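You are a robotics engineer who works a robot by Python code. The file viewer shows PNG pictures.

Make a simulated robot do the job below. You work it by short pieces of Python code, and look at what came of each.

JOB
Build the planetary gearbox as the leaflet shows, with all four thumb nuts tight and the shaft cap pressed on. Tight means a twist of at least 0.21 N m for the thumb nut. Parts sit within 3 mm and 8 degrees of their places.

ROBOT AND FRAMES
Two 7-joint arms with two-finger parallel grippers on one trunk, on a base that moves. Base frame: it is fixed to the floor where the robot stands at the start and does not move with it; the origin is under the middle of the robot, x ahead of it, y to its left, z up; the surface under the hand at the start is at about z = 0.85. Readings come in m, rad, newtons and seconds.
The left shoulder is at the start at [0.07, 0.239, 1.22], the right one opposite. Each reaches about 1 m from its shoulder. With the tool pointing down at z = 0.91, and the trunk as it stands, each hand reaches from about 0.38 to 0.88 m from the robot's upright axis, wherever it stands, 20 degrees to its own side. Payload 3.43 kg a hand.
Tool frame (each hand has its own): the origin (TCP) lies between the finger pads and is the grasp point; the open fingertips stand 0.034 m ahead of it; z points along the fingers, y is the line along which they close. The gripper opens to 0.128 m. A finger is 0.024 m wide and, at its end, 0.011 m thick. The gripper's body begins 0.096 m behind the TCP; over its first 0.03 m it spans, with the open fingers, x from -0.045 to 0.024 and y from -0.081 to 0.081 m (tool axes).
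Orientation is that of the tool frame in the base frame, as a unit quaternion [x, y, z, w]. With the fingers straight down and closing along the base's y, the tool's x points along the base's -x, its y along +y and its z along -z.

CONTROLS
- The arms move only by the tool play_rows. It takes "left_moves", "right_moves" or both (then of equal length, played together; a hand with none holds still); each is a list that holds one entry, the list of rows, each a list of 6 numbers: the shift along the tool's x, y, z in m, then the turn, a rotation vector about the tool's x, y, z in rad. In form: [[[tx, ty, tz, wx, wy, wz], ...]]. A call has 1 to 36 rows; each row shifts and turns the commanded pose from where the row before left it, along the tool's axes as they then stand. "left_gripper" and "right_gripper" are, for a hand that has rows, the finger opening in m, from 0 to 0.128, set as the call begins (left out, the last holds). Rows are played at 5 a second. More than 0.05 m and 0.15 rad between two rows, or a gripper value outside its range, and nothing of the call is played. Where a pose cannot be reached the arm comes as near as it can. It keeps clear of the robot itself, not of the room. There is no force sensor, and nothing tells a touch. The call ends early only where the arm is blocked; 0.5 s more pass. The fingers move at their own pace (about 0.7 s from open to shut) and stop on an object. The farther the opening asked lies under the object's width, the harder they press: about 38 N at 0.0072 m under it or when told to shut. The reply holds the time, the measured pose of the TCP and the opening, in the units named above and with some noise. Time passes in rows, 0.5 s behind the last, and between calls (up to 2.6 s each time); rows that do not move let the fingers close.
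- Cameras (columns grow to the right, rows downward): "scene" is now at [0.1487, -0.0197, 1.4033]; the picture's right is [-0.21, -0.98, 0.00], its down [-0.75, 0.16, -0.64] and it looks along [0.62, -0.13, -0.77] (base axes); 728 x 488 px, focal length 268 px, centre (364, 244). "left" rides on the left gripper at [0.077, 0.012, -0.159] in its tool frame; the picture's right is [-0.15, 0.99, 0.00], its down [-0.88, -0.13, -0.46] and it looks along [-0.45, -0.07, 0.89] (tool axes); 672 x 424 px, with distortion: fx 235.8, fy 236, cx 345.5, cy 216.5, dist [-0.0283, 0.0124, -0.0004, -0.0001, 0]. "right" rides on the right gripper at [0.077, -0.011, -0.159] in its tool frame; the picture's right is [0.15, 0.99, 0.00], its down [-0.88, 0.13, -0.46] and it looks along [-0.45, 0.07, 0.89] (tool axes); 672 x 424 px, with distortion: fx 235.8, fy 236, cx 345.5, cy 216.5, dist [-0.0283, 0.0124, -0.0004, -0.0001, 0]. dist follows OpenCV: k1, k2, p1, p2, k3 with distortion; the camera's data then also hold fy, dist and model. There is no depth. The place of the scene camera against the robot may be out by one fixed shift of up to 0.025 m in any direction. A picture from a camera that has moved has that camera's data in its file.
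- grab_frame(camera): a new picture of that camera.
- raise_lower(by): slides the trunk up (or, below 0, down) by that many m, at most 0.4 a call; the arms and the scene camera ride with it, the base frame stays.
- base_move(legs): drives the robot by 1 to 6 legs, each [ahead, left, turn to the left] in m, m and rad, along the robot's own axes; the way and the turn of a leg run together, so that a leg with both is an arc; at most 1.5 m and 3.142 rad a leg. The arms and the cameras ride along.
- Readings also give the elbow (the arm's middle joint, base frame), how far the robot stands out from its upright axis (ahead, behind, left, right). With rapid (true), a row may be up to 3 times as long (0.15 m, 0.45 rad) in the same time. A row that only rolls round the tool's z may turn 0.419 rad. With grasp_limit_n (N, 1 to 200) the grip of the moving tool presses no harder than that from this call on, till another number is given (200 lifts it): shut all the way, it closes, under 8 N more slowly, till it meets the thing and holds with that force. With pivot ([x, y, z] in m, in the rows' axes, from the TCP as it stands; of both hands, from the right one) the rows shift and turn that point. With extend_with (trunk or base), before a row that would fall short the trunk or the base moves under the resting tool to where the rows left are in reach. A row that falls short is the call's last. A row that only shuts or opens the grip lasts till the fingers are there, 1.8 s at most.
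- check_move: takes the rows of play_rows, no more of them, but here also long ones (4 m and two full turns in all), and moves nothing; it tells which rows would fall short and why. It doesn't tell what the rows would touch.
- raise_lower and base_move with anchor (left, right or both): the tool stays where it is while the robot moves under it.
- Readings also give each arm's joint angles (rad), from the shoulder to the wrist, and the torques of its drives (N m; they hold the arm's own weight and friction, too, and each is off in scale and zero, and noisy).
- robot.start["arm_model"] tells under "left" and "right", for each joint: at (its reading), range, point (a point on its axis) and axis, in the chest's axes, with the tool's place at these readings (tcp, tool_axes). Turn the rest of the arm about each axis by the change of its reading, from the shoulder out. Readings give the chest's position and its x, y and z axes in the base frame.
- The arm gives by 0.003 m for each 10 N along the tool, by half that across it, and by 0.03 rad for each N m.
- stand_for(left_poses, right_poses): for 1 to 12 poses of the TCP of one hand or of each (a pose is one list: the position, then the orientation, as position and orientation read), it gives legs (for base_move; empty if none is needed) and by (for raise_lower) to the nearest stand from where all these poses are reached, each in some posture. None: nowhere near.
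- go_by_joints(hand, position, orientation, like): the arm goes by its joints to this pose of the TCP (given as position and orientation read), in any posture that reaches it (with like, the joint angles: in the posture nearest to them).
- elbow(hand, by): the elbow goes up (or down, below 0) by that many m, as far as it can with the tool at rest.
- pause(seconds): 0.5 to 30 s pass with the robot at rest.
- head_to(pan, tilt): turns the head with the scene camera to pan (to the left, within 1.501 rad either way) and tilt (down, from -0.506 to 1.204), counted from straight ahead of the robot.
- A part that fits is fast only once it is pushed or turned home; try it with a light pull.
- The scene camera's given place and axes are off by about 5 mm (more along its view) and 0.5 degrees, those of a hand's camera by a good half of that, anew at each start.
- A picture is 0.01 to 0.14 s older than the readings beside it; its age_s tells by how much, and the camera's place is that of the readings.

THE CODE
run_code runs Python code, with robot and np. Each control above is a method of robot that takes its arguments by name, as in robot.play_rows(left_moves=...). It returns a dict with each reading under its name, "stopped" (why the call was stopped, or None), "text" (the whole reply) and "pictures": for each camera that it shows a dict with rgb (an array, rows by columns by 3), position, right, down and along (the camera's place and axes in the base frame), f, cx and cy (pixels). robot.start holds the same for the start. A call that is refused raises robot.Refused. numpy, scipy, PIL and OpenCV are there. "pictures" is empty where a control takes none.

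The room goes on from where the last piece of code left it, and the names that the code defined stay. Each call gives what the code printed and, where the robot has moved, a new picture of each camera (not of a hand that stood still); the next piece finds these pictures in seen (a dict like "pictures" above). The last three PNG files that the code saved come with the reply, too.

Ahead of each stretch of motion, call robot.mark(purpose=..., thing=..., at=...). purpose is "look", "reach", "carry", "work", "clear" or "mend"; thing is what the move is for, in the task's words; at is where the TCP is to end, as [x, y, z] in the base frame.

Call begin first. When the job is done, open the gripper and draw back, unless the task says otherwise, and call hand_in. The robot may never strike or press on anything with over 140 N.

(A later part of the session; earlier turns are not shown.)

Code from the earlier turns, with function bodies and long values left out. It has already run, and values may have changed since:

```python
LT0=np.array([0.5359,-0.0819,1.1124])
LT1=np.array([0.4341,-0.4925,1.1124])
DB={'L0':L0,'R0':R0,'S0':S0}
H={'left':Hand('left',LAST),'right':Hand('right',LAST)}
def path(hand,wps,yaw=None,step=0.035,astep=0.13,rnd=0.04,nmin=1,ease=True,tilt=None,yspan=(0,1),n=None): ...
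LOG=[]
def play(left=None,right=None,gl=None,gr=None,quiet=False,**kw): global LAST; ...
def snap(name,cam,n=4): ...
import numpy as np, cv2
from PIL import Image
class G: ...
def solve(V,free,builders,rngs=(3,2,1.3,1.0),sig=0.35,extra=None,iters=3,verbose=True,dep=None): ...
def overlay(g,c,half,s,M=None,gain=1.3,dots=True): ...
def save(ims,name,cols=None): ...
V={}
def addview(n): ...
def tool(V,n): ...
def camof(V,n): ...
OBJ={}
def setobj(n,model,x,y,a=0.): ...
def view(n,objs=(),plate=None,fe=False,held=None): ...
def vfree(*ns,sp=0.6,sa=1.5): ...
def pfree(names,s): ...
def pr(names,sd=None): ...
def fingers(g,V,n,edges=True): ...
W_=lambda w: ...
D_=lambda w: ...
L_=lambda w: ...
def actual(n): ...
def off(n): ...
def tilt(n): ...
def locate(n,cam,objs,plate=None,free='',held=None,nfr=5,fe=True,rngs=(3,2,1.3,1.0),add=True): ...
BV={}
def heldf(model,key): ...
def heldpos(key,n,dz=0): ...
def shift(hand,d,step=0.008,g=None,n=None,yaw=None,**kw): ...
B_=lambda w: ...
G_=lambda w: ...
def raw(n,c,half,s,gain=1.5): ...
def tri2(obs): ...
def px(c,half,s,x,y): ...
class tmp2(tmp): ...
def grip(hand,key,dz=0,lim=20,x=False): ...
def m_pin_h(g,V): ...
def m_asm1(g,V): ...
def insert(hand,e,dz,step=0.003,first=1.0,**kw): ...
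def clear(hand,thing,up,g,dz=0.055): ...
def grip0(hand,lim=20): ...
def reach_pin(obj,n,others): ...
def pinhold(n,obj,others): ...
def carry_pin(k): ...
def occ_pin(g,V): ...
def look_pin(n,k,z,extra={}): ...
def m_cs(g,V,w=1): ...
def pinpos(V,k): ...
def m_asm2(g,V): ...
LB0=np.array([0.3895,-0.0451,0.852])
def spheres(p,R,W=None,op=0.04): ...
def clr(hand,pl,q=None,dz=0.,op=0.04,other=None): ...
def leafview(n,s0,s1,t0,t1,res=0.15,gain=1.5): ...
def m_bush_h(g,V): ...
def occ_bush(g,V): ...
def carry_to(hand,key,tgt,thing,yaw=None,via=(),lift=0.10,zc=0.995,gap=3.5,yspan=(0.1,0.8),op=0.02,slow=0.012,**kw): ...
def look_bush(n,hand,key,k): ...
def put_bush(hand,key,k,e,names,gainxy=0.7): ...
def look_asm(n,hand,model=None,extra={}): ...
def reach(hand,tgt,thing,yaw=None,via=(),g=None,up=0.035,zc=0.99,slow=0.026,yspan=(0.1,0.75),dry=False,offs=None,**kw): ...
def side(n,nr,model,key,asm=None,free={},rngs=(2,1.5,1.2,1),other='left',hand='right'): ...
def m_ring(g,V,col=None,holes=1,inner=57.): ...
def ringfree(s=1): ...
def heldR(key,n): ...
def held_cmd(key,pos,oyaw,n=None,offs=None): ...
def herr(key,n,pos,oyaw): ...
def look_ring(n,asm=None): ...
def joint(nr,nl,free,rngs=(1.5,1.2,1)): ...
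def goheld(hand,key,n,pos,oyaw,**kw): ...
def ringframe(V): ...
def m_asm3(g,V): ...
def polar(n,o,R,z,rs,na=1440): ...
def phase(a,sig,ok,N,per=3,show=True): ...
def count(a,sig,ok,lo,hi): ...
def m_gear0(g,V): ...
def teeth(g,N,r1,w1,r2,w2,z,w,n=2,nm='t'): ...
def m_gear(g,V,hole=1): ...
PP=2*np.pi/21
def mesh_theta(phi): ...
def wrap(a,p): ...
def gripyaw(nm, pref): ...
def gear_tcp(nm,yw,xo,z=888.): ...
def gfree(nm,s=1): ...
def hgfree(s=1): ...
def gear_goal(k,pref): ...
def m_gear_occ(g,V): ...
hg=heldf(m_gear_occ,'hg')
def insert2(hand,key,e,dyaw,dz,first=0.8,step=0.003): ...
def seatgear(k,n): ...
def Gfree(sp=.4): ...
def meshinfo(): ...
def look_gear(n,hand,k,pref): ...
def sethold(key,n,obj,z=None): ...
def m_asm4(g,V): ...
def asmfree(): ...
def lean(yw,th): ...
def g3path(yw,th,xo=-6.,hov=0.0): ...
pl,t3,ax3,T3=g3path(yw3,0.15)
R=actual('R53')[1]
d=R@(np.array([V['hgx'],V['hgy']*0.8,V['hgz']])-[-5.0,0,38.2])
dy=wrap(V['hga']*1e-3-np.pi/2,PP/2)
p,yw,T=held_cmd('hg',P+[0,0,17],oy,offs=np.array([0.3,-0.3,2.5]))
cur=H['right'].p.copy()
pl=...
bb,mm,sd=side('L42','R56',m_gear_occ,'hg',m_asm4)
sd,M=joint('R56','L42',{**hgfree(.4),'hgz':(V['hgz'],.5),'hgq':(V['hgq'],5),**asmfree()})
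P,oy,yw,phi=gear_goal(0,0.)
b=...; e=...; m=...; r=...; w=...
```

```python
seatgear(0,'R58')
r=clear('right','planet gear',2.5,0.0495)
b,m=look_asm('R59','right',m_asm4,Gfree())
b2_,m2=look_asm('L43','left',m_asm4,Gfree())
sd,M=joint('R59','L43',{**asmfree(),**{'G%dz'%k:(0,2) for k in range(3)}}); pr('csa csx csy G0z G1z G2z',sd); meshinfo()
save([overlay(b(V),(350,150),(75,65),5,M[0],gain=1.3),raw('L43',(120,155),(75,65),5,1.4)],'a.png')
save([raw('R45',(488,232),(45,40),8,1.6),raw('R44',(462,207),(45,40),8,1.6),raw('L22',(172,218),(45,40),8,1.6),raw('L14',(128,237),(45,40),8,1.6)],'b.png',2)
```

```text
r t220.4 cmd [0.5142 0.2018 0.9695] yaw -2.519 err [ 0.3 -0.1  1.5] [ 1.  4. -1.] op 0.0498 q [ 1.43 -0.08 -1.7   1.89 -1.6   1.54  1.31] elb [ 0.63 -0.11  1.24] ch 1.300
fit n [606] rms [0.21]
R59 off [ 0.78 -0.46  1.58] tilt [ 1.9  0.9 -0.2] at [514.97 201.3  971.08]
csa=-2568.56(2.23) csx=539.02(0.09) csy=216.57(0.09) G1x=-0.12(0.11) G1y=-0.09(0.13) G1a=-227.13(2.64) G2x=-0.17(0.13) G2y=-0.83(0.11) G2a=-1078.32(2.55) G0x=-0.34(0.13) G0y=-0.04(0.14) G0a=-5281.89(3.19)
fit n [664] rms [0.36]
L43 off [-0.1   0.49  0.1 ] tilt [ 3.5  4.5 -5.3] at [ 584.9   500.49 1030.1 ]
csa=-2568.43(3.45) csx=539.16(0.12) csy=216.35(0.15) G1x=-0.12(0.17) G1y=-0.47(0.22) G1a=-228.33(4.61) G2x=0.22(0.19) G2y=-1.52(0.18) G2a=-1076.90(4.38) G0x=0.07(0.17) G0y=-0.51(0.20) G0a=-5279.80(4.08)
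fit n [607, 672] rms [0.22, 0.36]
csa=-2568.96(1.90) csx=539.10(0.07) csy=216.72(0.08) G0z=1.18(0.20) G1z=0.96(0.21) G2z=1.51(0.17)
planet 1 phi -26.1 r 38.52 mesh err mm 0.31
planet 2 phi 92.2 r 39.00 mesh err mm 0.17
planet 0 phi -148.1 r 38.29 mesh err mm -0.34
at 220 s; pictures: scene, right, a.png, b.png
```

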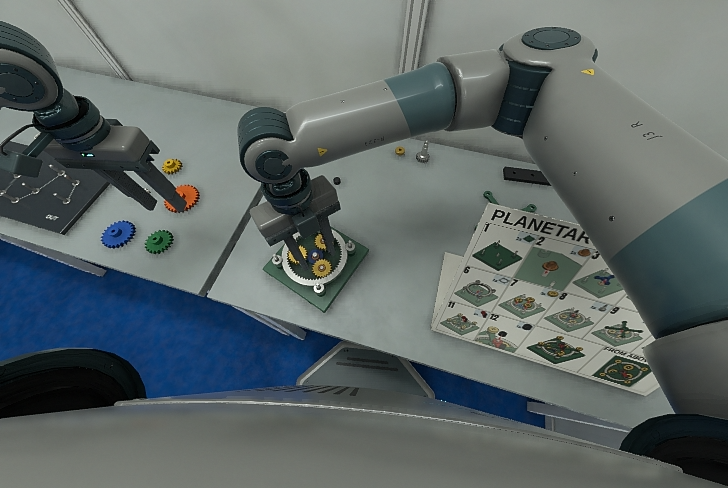

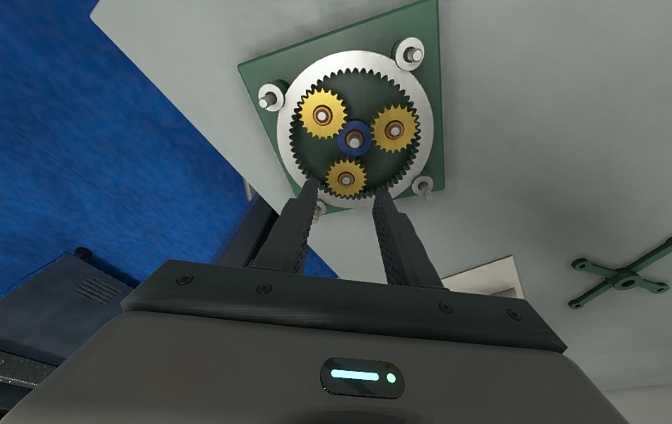

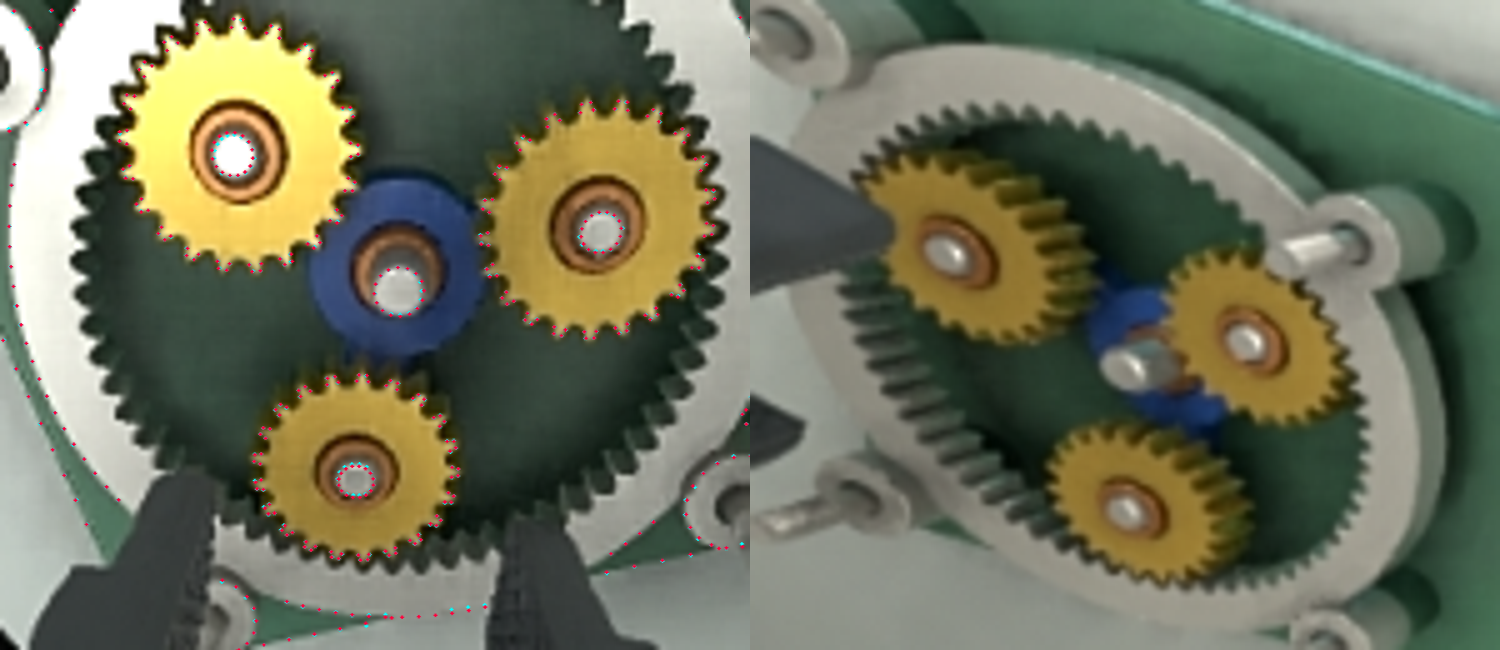

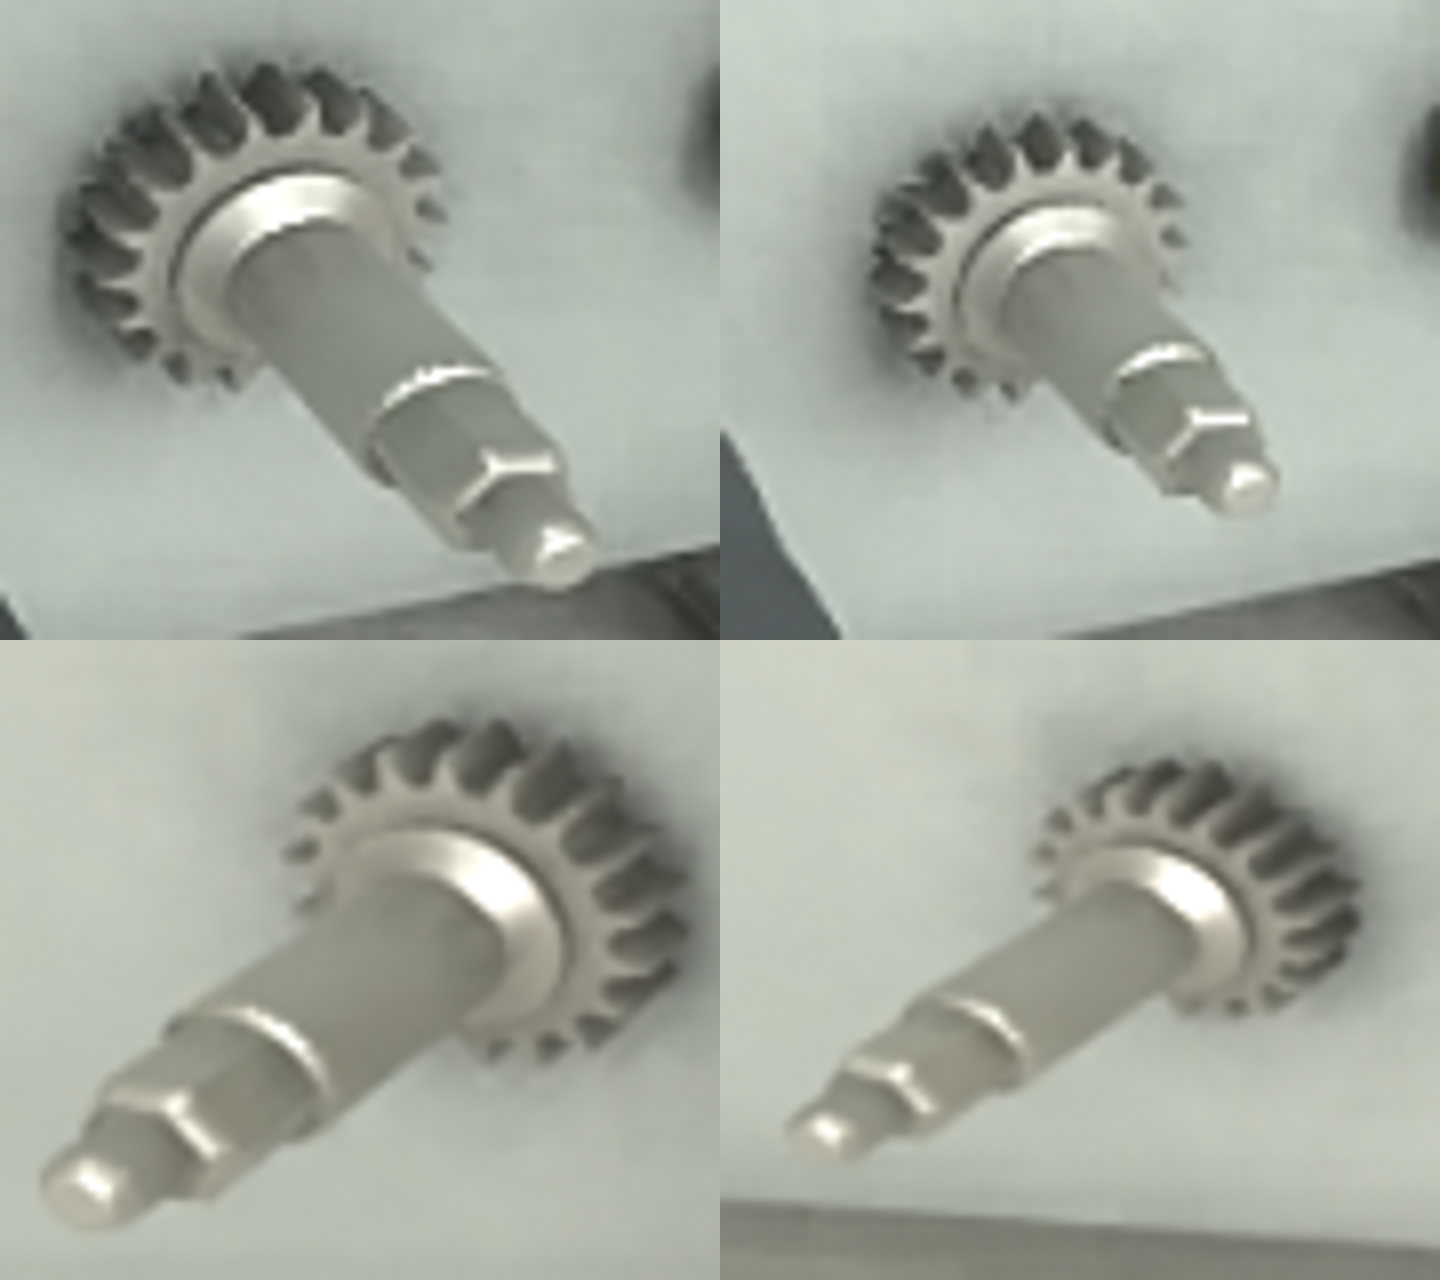

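```python
import inspect
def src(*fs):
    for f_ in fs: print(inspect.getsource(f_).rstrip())
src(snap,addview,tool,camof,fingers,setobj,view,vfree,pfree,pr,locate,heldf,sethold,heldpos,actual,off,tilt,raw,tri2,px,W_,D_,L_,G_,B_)
```

```text
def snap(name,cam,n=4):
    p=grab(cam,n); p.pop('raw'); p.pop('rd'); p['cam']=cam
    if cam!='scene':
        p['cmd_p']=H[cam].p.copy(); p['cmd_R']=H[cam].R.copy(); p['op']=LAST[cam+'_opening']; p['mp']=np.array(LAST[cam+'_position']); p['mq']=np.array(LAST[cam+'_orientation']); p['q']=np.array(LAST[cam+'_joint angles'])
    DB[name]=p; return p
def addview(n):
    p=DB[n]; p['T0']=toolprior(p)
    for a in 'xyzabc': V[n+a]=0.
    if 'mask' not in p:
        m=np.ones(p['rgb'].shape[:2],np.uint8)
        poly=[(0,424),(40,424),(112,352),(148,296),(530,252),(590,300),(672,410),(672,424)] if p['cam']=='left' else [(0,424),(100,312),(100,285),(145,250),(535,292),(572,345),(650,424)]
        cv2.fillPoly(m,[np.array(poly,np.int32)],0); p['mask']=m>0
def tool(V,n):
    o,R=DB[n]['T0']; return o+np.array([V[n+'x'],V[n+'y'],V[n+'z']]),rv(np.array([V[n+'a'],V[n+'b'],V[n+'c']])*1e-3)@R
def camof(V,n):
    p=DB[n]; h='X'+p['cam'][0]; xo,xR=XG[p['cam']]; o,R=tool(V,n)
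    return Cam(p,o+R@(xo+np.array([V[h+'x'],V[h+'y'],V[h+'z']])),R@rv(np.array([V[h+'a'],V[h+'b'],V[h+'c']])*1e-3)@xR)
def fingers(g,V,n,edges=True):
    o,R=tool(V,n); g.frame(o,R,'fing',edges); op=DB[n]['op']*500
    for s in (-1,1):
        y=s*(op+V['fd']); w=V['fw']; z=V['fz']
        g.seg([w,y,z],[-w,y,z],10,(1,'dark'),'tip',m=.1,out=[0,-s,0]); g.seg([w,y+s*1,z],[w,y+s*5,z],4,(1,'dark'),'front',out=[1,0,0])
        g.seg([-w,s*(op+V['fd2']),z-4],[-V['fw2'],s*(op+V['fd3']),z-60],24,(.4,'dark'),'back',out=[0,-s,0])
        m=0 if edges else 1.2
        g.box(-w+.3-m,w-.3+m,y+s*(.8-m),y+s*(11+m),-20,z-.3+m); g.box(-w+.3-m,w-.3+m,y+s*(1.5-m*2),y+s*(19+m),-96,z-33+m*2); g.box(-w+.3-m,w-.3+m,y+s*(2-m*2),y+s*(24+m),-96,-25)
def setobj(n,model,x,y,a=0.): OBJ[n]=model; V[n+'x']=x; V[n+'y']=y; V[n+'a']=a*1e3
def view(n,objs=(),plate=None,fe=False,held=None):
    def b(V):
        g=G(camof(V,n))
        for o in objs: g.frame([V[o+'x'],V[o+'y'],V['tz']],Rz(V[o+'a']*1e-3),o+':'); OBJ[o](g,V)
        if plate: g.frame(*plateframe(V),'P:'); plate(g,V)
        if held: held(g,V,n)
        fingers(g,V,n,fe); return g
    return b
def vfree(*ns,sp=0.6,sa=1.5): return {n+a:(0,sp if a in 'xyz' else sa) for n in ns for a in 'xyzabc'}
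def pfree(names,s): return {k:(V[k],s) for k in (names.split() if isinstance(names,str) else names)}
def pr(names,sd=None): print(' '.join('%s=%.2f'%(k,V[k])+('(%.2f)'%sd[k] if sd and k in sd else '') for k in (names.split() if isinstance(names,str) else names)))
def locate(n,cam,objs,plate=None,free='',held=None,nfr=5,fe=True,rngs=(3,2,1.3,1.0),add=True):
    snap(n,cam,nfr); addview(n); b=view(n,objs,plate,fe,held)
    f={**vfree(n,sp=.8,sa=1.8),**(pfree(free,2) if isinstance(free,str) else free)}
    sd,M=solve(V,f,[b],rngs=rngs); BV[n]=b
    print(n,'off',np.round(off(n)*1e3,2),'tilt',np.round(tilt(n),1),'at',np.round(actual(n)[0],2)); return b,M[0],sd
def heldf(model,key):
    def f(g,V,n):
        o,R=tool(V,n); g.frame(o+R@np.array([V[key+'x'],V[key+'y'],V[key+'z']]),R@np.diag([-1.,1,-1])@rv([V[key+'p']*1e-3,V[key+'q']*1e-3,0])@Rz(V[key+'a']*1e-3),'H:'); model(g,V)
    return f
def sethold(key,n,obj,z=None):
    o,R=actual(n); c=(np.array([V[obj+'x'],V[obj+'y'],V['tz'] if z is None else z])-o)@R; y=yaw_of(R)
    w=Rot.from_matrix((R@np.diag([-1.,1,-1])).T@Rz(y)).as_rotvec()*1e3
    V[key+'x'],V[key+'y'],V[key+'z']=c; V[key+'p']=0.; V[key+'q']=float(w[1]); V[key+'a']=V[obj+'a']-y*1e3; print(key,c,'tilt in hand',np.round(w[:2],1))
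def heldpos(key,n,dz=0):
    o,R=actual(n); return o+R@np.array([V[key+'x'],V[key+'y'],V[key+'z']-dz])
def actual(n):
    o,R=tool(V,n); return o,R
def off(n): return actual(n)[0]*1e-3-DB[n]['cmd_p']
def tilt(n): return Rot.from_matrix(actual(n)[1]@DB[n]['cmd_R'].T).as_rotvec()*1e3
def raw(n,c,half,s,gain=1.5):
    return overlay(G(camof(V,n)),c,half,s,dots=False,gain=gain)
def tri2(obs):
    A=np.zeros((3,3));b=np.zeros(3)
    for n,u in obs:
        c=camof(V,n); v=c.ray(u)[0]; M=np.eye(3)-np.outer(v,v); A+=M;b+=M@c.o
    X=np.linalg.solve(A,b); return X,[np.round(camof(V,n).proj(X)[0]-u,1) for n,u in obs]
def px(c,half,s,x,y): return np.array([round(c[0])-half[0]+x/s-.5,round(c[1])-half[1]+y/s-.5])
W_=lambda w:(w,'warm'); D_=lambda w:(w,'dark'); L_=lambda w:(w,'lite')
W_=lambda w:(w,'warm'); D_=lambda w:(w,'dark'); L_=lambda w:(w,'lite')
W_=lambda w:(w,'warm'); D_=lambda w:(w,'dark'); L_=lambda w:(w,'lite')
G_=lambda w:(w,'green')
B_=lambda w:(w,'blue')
at 220 s; pictures: none, as the robot has not moved
```

```python
print(list(DB.keys()))
save([raw('R44',(462,200),(40,50),7),raw('R45',(488,225),(40,50),7),raw('L22',(172,212),(40,50),7)],'a.png')
save([raw('L22',(470,213),(50,40),7),raw('L14',(128,230),(50,40),7)],'b.png')
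print({k:round(V[k],2) for k in 'Pt Bh Sh Sr Cr Ch gT gH gR gi gh gb gw nutR nutH nuti capR capH capr rT rH rb rh rR gT_ fz fw fd csz cT pS'.split()})
print(list(OBJ.keys()))
```

```text
['L0', 'R0', 'S0', 'S1', 'L1', 'R1', 'L2', 'R2', 'S2', 'L3', 'L4', 'L5', 'L6', 'L7', 'L8', 'L9', 'L10', 'L11', 'L12', 'L13', 'R3', 'L14', 'R4', 'R5', 'R6', 'R7', 'R8', 'R9', 'R10', 'R11', 'R12', 'R13', 'R14', 'R15', 'R16', 'R17', 'R18', 'R19', 'R20', 'R21', 'R22', 'R23', 'R24', 'R25', 'R26', 'R27', 'R28', 'R29', 'L15', 'L16', 'R30', 'L17', 'L18', 'L19', 'L20', 'L21', 'L22', 'L23', 'L24', 'L25', 'L26', 'L27', 'R31', 'L28', 'R32', 'R33', 'L29', 'R34', 'R35', 'R36', 'R37', 'R38', 'R39', 'L30', 'R40', 'L31', 'R41', 'L32', 'R42', 'L33', 'R43', 'L34', 'L35', 'R44', 'L36', 'L37', 'L38', 'L39', 'L40', 'R45', 'R46', 'R47', 'R48', 'L41', 'R49', 'R50', 'R51', 'R52', 'R53', 'R54', 'R55', 'R56', 'L42', 'R57', 'R58', 'R59', 'L43']
{'Pt': 15.67, 'Bh': 14.99, 'Sh': 57.28, 'Sr': 2.94, 'Cr': 4.77, 'Ch': 25.48, 'gT': 6.22, 'gH': 16.31, 'gR': 17.78, 'gi': 8.17, 'gh': 4.28, 'gb': 10.83, 'gw': 6.82, 'nutR': 13.26, 'nutH': 13.43, 'nuti': 4.1, 'capR': 9.88, 'capH': 11.62, 'capr': 6.58, 'rT': 10.15, 'rH': 15.82, 'rb': 10.68, 'rh': 4.37, 'rR': 73.94, 'gT_': 10.2, 'fz': 34.0, 'fw': 11.73, 'fd': 0.36, 'csz': 5.22, 'cT': 7.8, 'pS': 3.0}
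['fb', 'b1', 'b2', 'cap', 'n2', 'n1', 'fbn', 'car', 'br', 'cs', 'pC', 'pB', 'pA', 'ho', 'n3', 'n4', 'b3', 'rg', 'g1', 'g2', 'g3']
at 220 s; pictures: a.png, b.png
```

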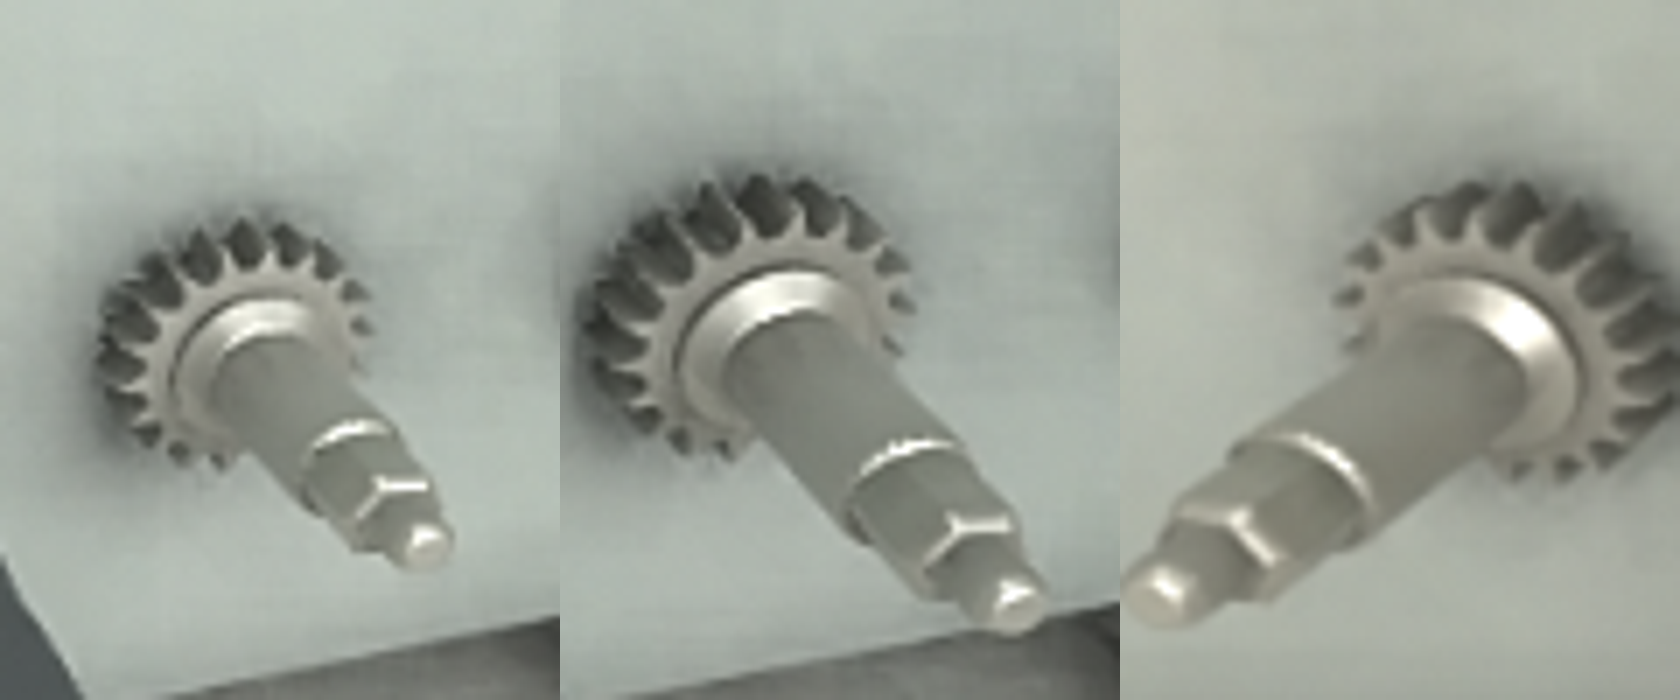

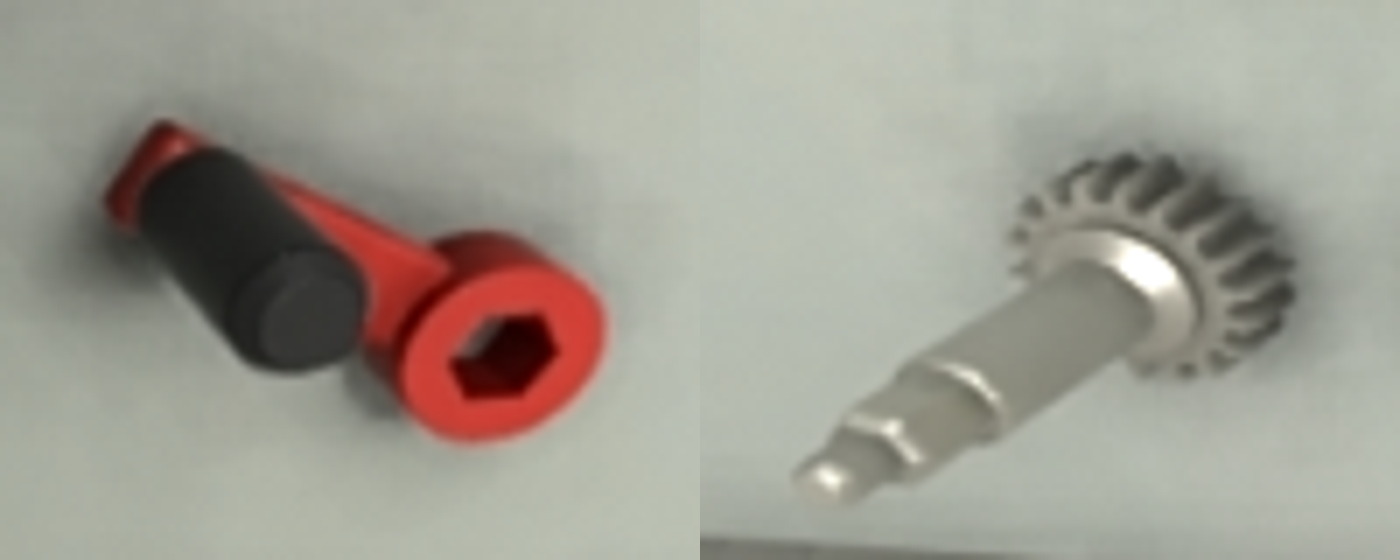

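```python
A44=lambda x,y:('R44',px((462,200),(40,50),7,x,y)); A45=lambda x,y:('R45',px((488,225),(40,50),7,x-560,y)); A22=lambda x,y:('L22',px((172,212),(40,50),7,x-1120,y)); A14=lambda x,y:('L14',px((128,230),(50,40),7,x-700,y))
X,e=tri2([A44(428,545),A45(1020,600),A22(1160,594),A14(822,480)]); print(X,e)
for n in ('R44','R45','L22','L14'): print(n,np.round(camof(V,n).o))
def zon(o,r):
    n,u=o; c=camof(V,n); v=c.ray(u)[0]; d=c.o[:2]-X[:2]; a=v[:2]@v[:2]; b_=d@v[:2]; cc=d@d-r*r; t=(-b_-np.sqrt(b_*b_-a*cc))/a; P=c.o+t*v; return np.round(P[2]-850,1),np.round(np.degrees(np.arctan2(P[1]-X[1],P[0]-X[0])),1)
print('shaft top',zon(A45(880,452),7.5),zon(A22(1335,450),7.5),zon(A44(335,432),7.5))
print('hex corner',zon(A45(955,524),6.7),zon(A22(1240,515),6.7),zon(A44(380,487),6.7),zon(A14(888,425),6.7))
print('cone top',zon(A45(750,330),7.8),zon(A22(1495,340),7.8))
print('cone bot',zon(A45(715,295),12),zon(A22(1545,305),12))
best=[n for n in DB if n[0]=='S']; print(best)
print(LT0,LT1,LB0)
```

```text
[880.5543 -52.7373 913.6675] [array([ 0.1, -0.1]), array([-0.1,  0.2]), array([-0.7, -0.3]), array([0.5, 0.2])]
R44 [ 729. -107. 1087.]
R45 [ 727. -107. 1045.]
L22 [ 828.  105. 1044.]
L14 [ 781.  203. 1093.]
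shaft top (np.float64(44.2), np.float64(-161.9)) (np.float64(44.4), np.float64(114.9)) (np.float64(45.0), np.float64(-170.2))
hex corner (np.float64(57.2), np.float64(-166.2)) (np.float64(56.9), np.float64(117.9)) (np.float64(57.8), np.float64(-165.0)) (np.float64(57.2), np.float64(126.1))
cone top (np.float64(16.2), np.float64(-152.9)) (np.float64(17.2), np.float64(111.2))
cone bot (np.float64(12.0), np.float64(-154.8)) (np.float64(11.9), np.float64(109.6))
['S0', 'S1', 'S2']
[ 0.5359 -0.0819  1.1124] [ 0.4341 -0.4925  1.1124] [ 0.3895 -0.0451  0.852 ]
at 220 s; pictures: none, as the robot has not moved
```

```python
setobj('sun',None,X[0],X[1],0.)
V.update(sT=10.,sc=12.,scz=11.8,sr=7.8,sz=44.3,sh=6.0,shz=56.8,sp=3.5,spz=62.5,sw1=1.55,sw2=.8,sha=0.)
def m_sun0(g,V,hexon=1,w=1):
    g.cyl(0,0,16.,0,V['sT'],top=0,bot=0,sil=0)
    g.cyl(0,0,V['sc'],V['sT'],V['scz'],top=L_(.7*w),bot=0,sil=0,n=32,nm='col')
    g.cyl(0,0,V['sr'],V['scz'],V['sz'],top=0,bot=0,sil=0); g.sil(0,0,V['sr'],17,V['sz'],14,.7*w,nm='shaft')
    g.circ(0,0,V['sz']-.2,V['sr'],24,.4*w,nm='st')
    g.cyl(0,0,V['sh'],V['sz'],V['shz'],top=0,bot=0,sil=0)
    g.cyl(0,0,V['sp'],V['shz'],V['spz'],top=0,bot=0,sil=0)
OBJ['sun']=m_sun0
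SV=['R44','R45','L22','L14']
for n in SV:
    c=camof(V,n); o=np.array([X[0],X[1],850.]); a,im,ok=polar(n,o,np.eye(3),10.,np.linspace(16.5,18.5,5)); d=c.o-o; az=np.arctan2(d[1],d[0]); ok&=np.cos(a-az)>0.3
    sig=im.mean((0,2)); print(n,count(a,sig,ok,12,26)); phase(a,sig,ok,18,per=2)
sd,M=solve(V,{**pfree('sunx suny',2),**pfree('sc scz sr sz',1)},[view(n,['sun']) for n in SV]); pr('sunx suny sc scz sr sz',sd)
save([overlay(view(n,['sun'])(V),camof(V,n).proj([X[0],X[1],880])[0],(45,45),6,M[i]) for i,n in enumerate(SV)],'a.png',2)
```

```text
R44 18
  phase -3.79 deg; sectors [None, None, None, -1.1, -0.3, 0.4, 0.8, None, None]
R45 17
  phase -3.30 deg; sectors [None, None, None, -1.5, -0.6, 0.6, 1.1, None, None]
L22 18
  phase -8.12 deg; sectors [None, -1.0, -0.4, 0.9, 1.4, None, None, None, None]
L14 18
  phase -6.87 deg; sectors [None, -0.7, 0.3, 0.1, 0.4, None, None, None, None]
fit n [55, 64, 62, 65] rms [0.24, 0.28, 0.3, 0.26]
sunx=881.36(0.05) suny=-53.27(0.04) sc=11.81(0.07) scz=12.78(0.13) sr=7.92(0.04) sz=44.35(0.13)
at 220 s; pictures: a.png
```

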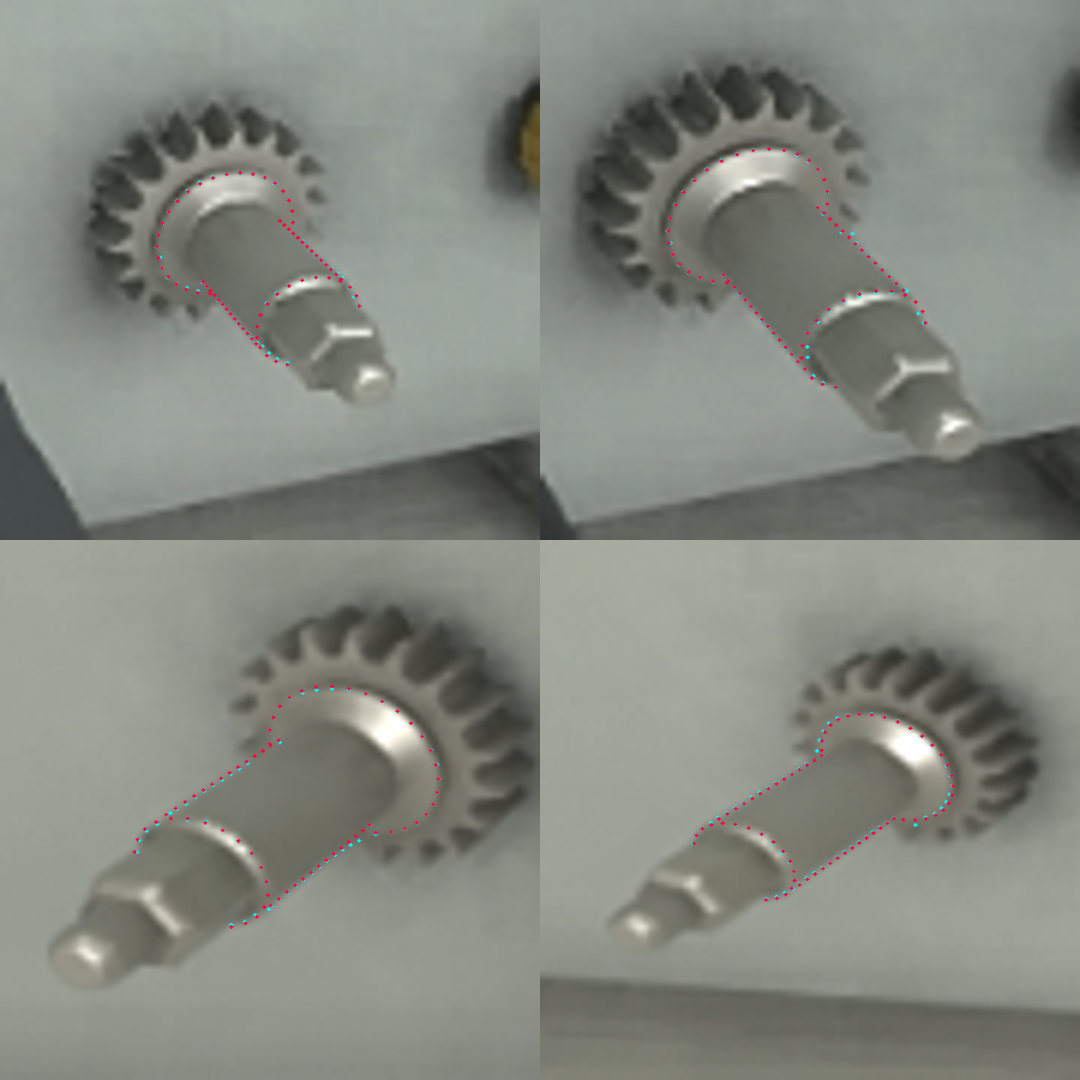

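```python
X=np.array([V['sunx'],V['suny'],0])
print('hex corner',zon(A45(955,524),6.7),zon(A22(1240,515),6.7),zon(A44(380,487),6.7),zon(A14(888,425),6.7))
for n in SV:
    c=camof(V,n); o=np.array([X[0],X[1],850.]); a,im,ok=polar(n,o,np.eye(3),10.,np.linspace(16.5,18.5,5)); d=c.o-o; az=np.arctan2(d[1],d[0]); ok&=np.cos(a-az)>0.3
    sig=im.mean((0,2)); print(n,count(a,sig,ok,12,26)); phase(a,sig,ok,18,per=2)
def hexa(g,af,z,w,ang=0,n=4,nm='hex',m=.15):
    r=af/np.cos(np.pi/6)
    for k in range(6):
        a0,a1=ang+k*np.pi/3,ang+(k+1)*np.pi/3; g.seg([r*np.cos(a0),r*np.sin(a0),z],[r*np.cos(a1),r*np.sin(a1),z],n,w,nm,m=m)
def m_sun(g,V,w=1,tw=1,hx=1):
    m_sun0(g,V,w=w); teeth(g,18,16.3,V['sw1'],19.,V['sw2'],V['sT'],L_(.5*tw) if tw else 0)
    if hx:
        a=V['sha']*1e-3; r=V['sh']/np.cos(np.pi/6)
        c=(g.cam.o-g.o)@g.R; 
        for k in range(6):
            am=a+(k+.5)*np.pi/3; nn=np.array([np.cos(am),np.sin(am)]); front=nn@c[:2]>V['sh']
            a0,a1=a+k*np.pi/3,a+(k+1)*np.pi/3
            g.seg([r*np.cos(a0),r*np.sin(a0),V['shz']],[r*np.cos(a1),r*np.sin(a1),V['shz']],5,L_(.6 if front else 1e-6),'hex',m=.15)
OBJ['sun']=m_sun; V['suna']=np.radians(-5.3)*1e3; V['sha']=np.radians(10)*1e3
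fr={**pfree('sunx suny',1),**pfree('sc scz sr sz sT',.5),**pfree('sw1 sw2',.3),'suna':(V['suna'],40),'sha':(V['sha'],200),**pfree('sh shz',.5)}
sd,M=solve(V,fr,[view(n,['sun']) for n in SV],rngs=(2,1.5,1,1)); pr(list(fr),sd)
save([overlay(view(n,['sun'])(V),camof(V,n).proj([X[0],X[1],880])[0],(45,45),8,M[i]) for i,n in enumerate(SV)],'a.png',2)
```

```text
hex corner (np.float64(56.5), np.float64(-172.8)) (np.float64(56.2), np.float64(123.2)) (np.float64(57.0), np.float64(-171.7)) (np.float64(56.5), np.float64(131.1))
R44 18
  phase -6.16 deg; sectors [None, None, None, 0.5, 0.1, -0.3, -0.3, None, None]
R45 18
  phase -5.87 deg; sectors [None, None, None, -0.2, -0.1, 0.4, -0.2, None, None]
L22 18
  phase -6.04 deg; sectors [None, 0.5, -0.4, 0.0, -0.6, None, None, None, None]
L14 18
  phase -4.90 deg; sectors [None, 0.3, 0.4, -0.3, -1.0, None, None, None, None]
fit n [116, 127, 119, 124] rms [0.22, 0.27, 0.25, 0.35]
sunx=881.34(0.04) suny=-53.25(0.04) sc=11.82(0.07) scz=12.80(0.13) sr=7.92(0.04) sz=44.38(0.12) sT=10.52(0.07) sw1=1.26(0.09) sw2=0.56(0.09) suna=-98.28(2.56) sha=192.41(61.87) sh=5.83(0.23) shz=56.47(0.24)
at 220 s; pictures: a.png
```

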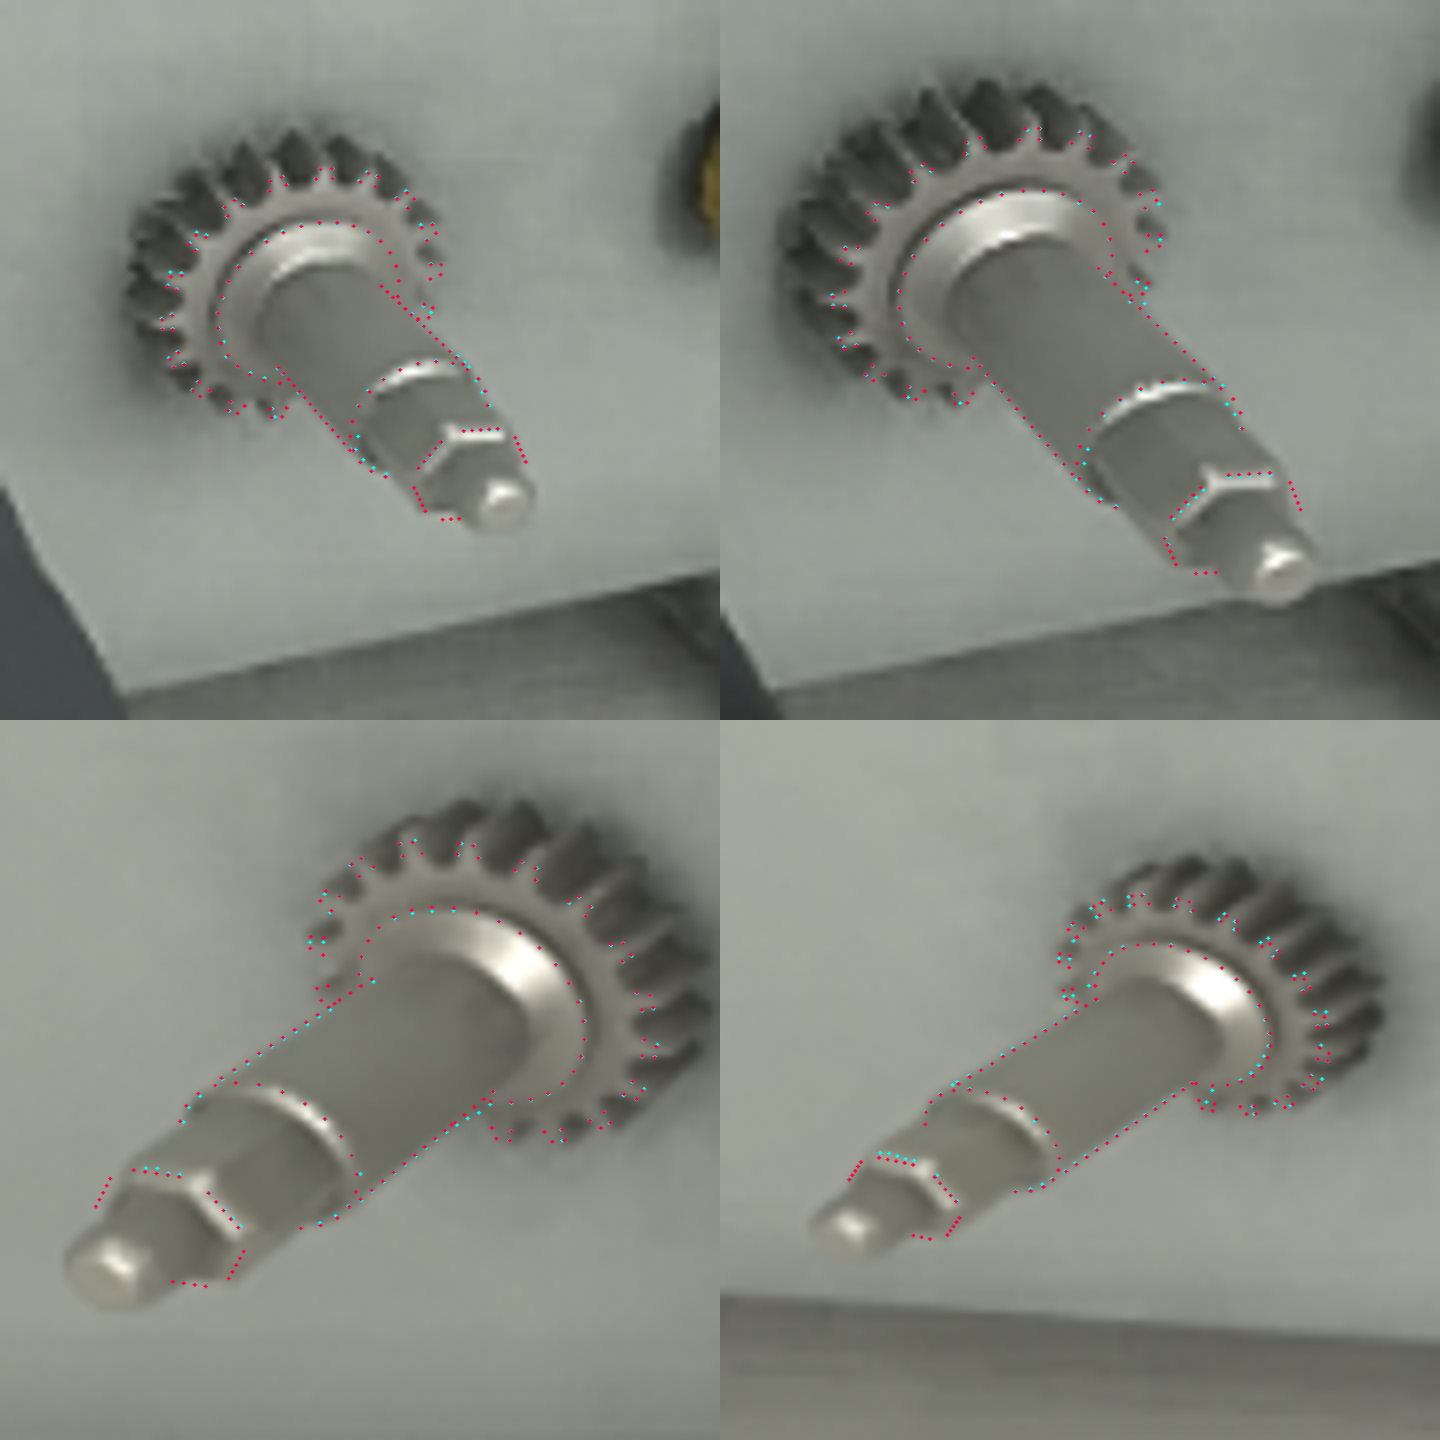

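```python
V['sha']=np.radians(10)*1e3
ck=np.array([935,195,865.]); cand=[]
for n in DB:
    if n[0]=='S' or n+'x' not in V: continue
    c=camof(V,n); u=c.proj(ck)[0]; d=np.linalg.norm(c.o-ck)
    if 30<u[0]<640 and 30<u[1]<400 and ((ck-c.o)@c.R)[2]>0 and DB[n]['mask'][int(u[1]),int(u[0])]: cand.append((round(d),n,np.round(u),np.round(c.o)))
cand.sort(key=lambda t:t[0]); 
for c in cand[:14]: print(c)
save([raw(n,u,(40,35),6) for d,n,u,_ in cand[:9]],'a.png',3)
lc=[]
for n in DB:
    if n[0]=='S' or n+'x' not in V: continue
    c=camof(V,n); m_=(LT0+LT1+2*(LB0-LT0)*.5)/2*1e3; u=c.proj(m_)[0]; nrm=np.cross(LT1-LT0,LB0-LT0); 
    if 30<u[0]<640 and 30<u[1]<400 and ((m_-c.o)@c.R)[2]>0: lc.append((round(np.linalg.norm(c.o-m_)),n,np.round(u),round(float((c.o-m_)@nrm/np.linalg.norm(nrm)))))
lc.sort(key=lambda t:t[0]); print(lc[:10])
```

```text
(227, 'L22', array([479., 205.]), array([ 828.,  105., 1044.]))
(227, 'L23', array([478., 205.]), array([ 828.,  106., 1044.]))
(236, 'L16', array([362., 271.]), array([ 782.,  201., 1045.]))
(275, 'L14', array([358., 244.]), array([ 781.,  203., 1093.]))
(275, 'L15', array([356., 245.]), array([ 781.,  206., 1092.]))
(313, 'L3', array([286., 266.]), array([ 756.,  298., 1101.]))
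(504, 'R52', array([628., 241.]), array([ 526.,  334., 1126.]))
(666, 'L2', array([315., 228.]), array([ 626.,  343., 1437.]))
(745, 'L1', array([341., 269.]), array([ 463.,  278., 1436.]))
(760, 'R2', array([456., 266.]), array([ 530., -164., 1398.]))
[(338, 'R0', array([318., 107.]), -190), (375, 'R53', array([ 60., 380.]), 157), (417, 'R1', array([323., 105.]), -229), (712, 'L1', array([ 38., 114.]), -298)]
at 220 s; pictures: a.png
```

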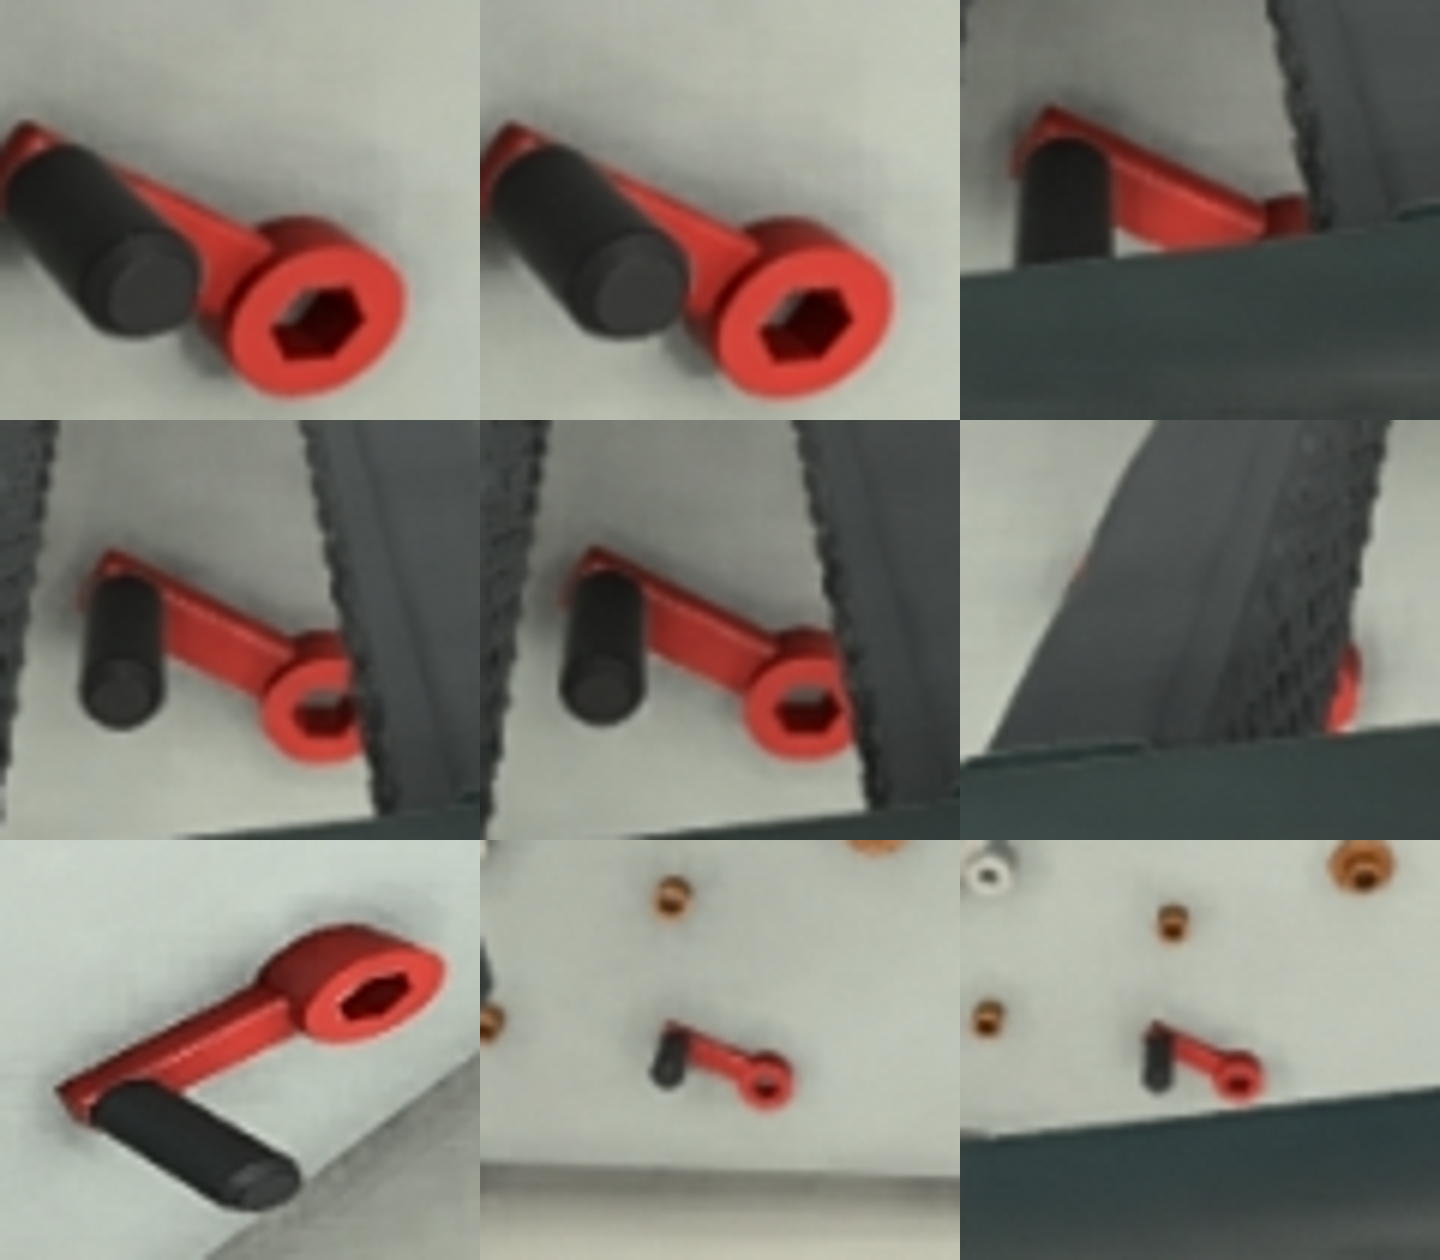

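```python
cu={n:u for d,n,u,_ in cand}
P_=lambda n,x,y:(n,px(cu[n],(40,35),6,x,y))
hub,e=tri2([P_('L22',318,322),P_('L14',325,710-420),P_('R52',375,992-840)]); print(hub,e)
kn,e=tri2([P_('L22',146,292),P_('L14',122,694-420),P_('R52',262,1186-840)]); print(kn,e,np.linalg.norm((kn-hub)[:2]),np.degrees(np.arctan2(*(kn-hub)[1::-1])))
c=camof(V,'L22')
for x,y in [(272,327),(305,290),(354,287),(366,318),(333,358),(285,360)]:
    p=c.onz(P_('L22',x,y)[1],hub[2])-hub; print(np.round([np.hypot(*p[:2]),np.degrees(np.arctan2(p[1],p[0]))],1),end=' ')
Image.fromarray(leafview('R0',0,1,0,1,res=0.3)).save('b.png')
```

```text
[960.9683 209.6772 858.2863] [array([0.4, 0.2]), array([0.3, 0.3]), array([-1.1,  0.1])]
[931.0122 172.629  885.7342] [array([ 0.5, -0.2]), array([-0.1,  0.5]), array([-0.7, -0.1])] 47.64385905349864 -128.9580160607423
[  7.3 -99. ] [   6.9 -159.1] [  7.  137.4] [ 6.8 83. ] [ 7.2 17. ] [  7.4 -43.8]
at 220 s; pictures: b.png
```

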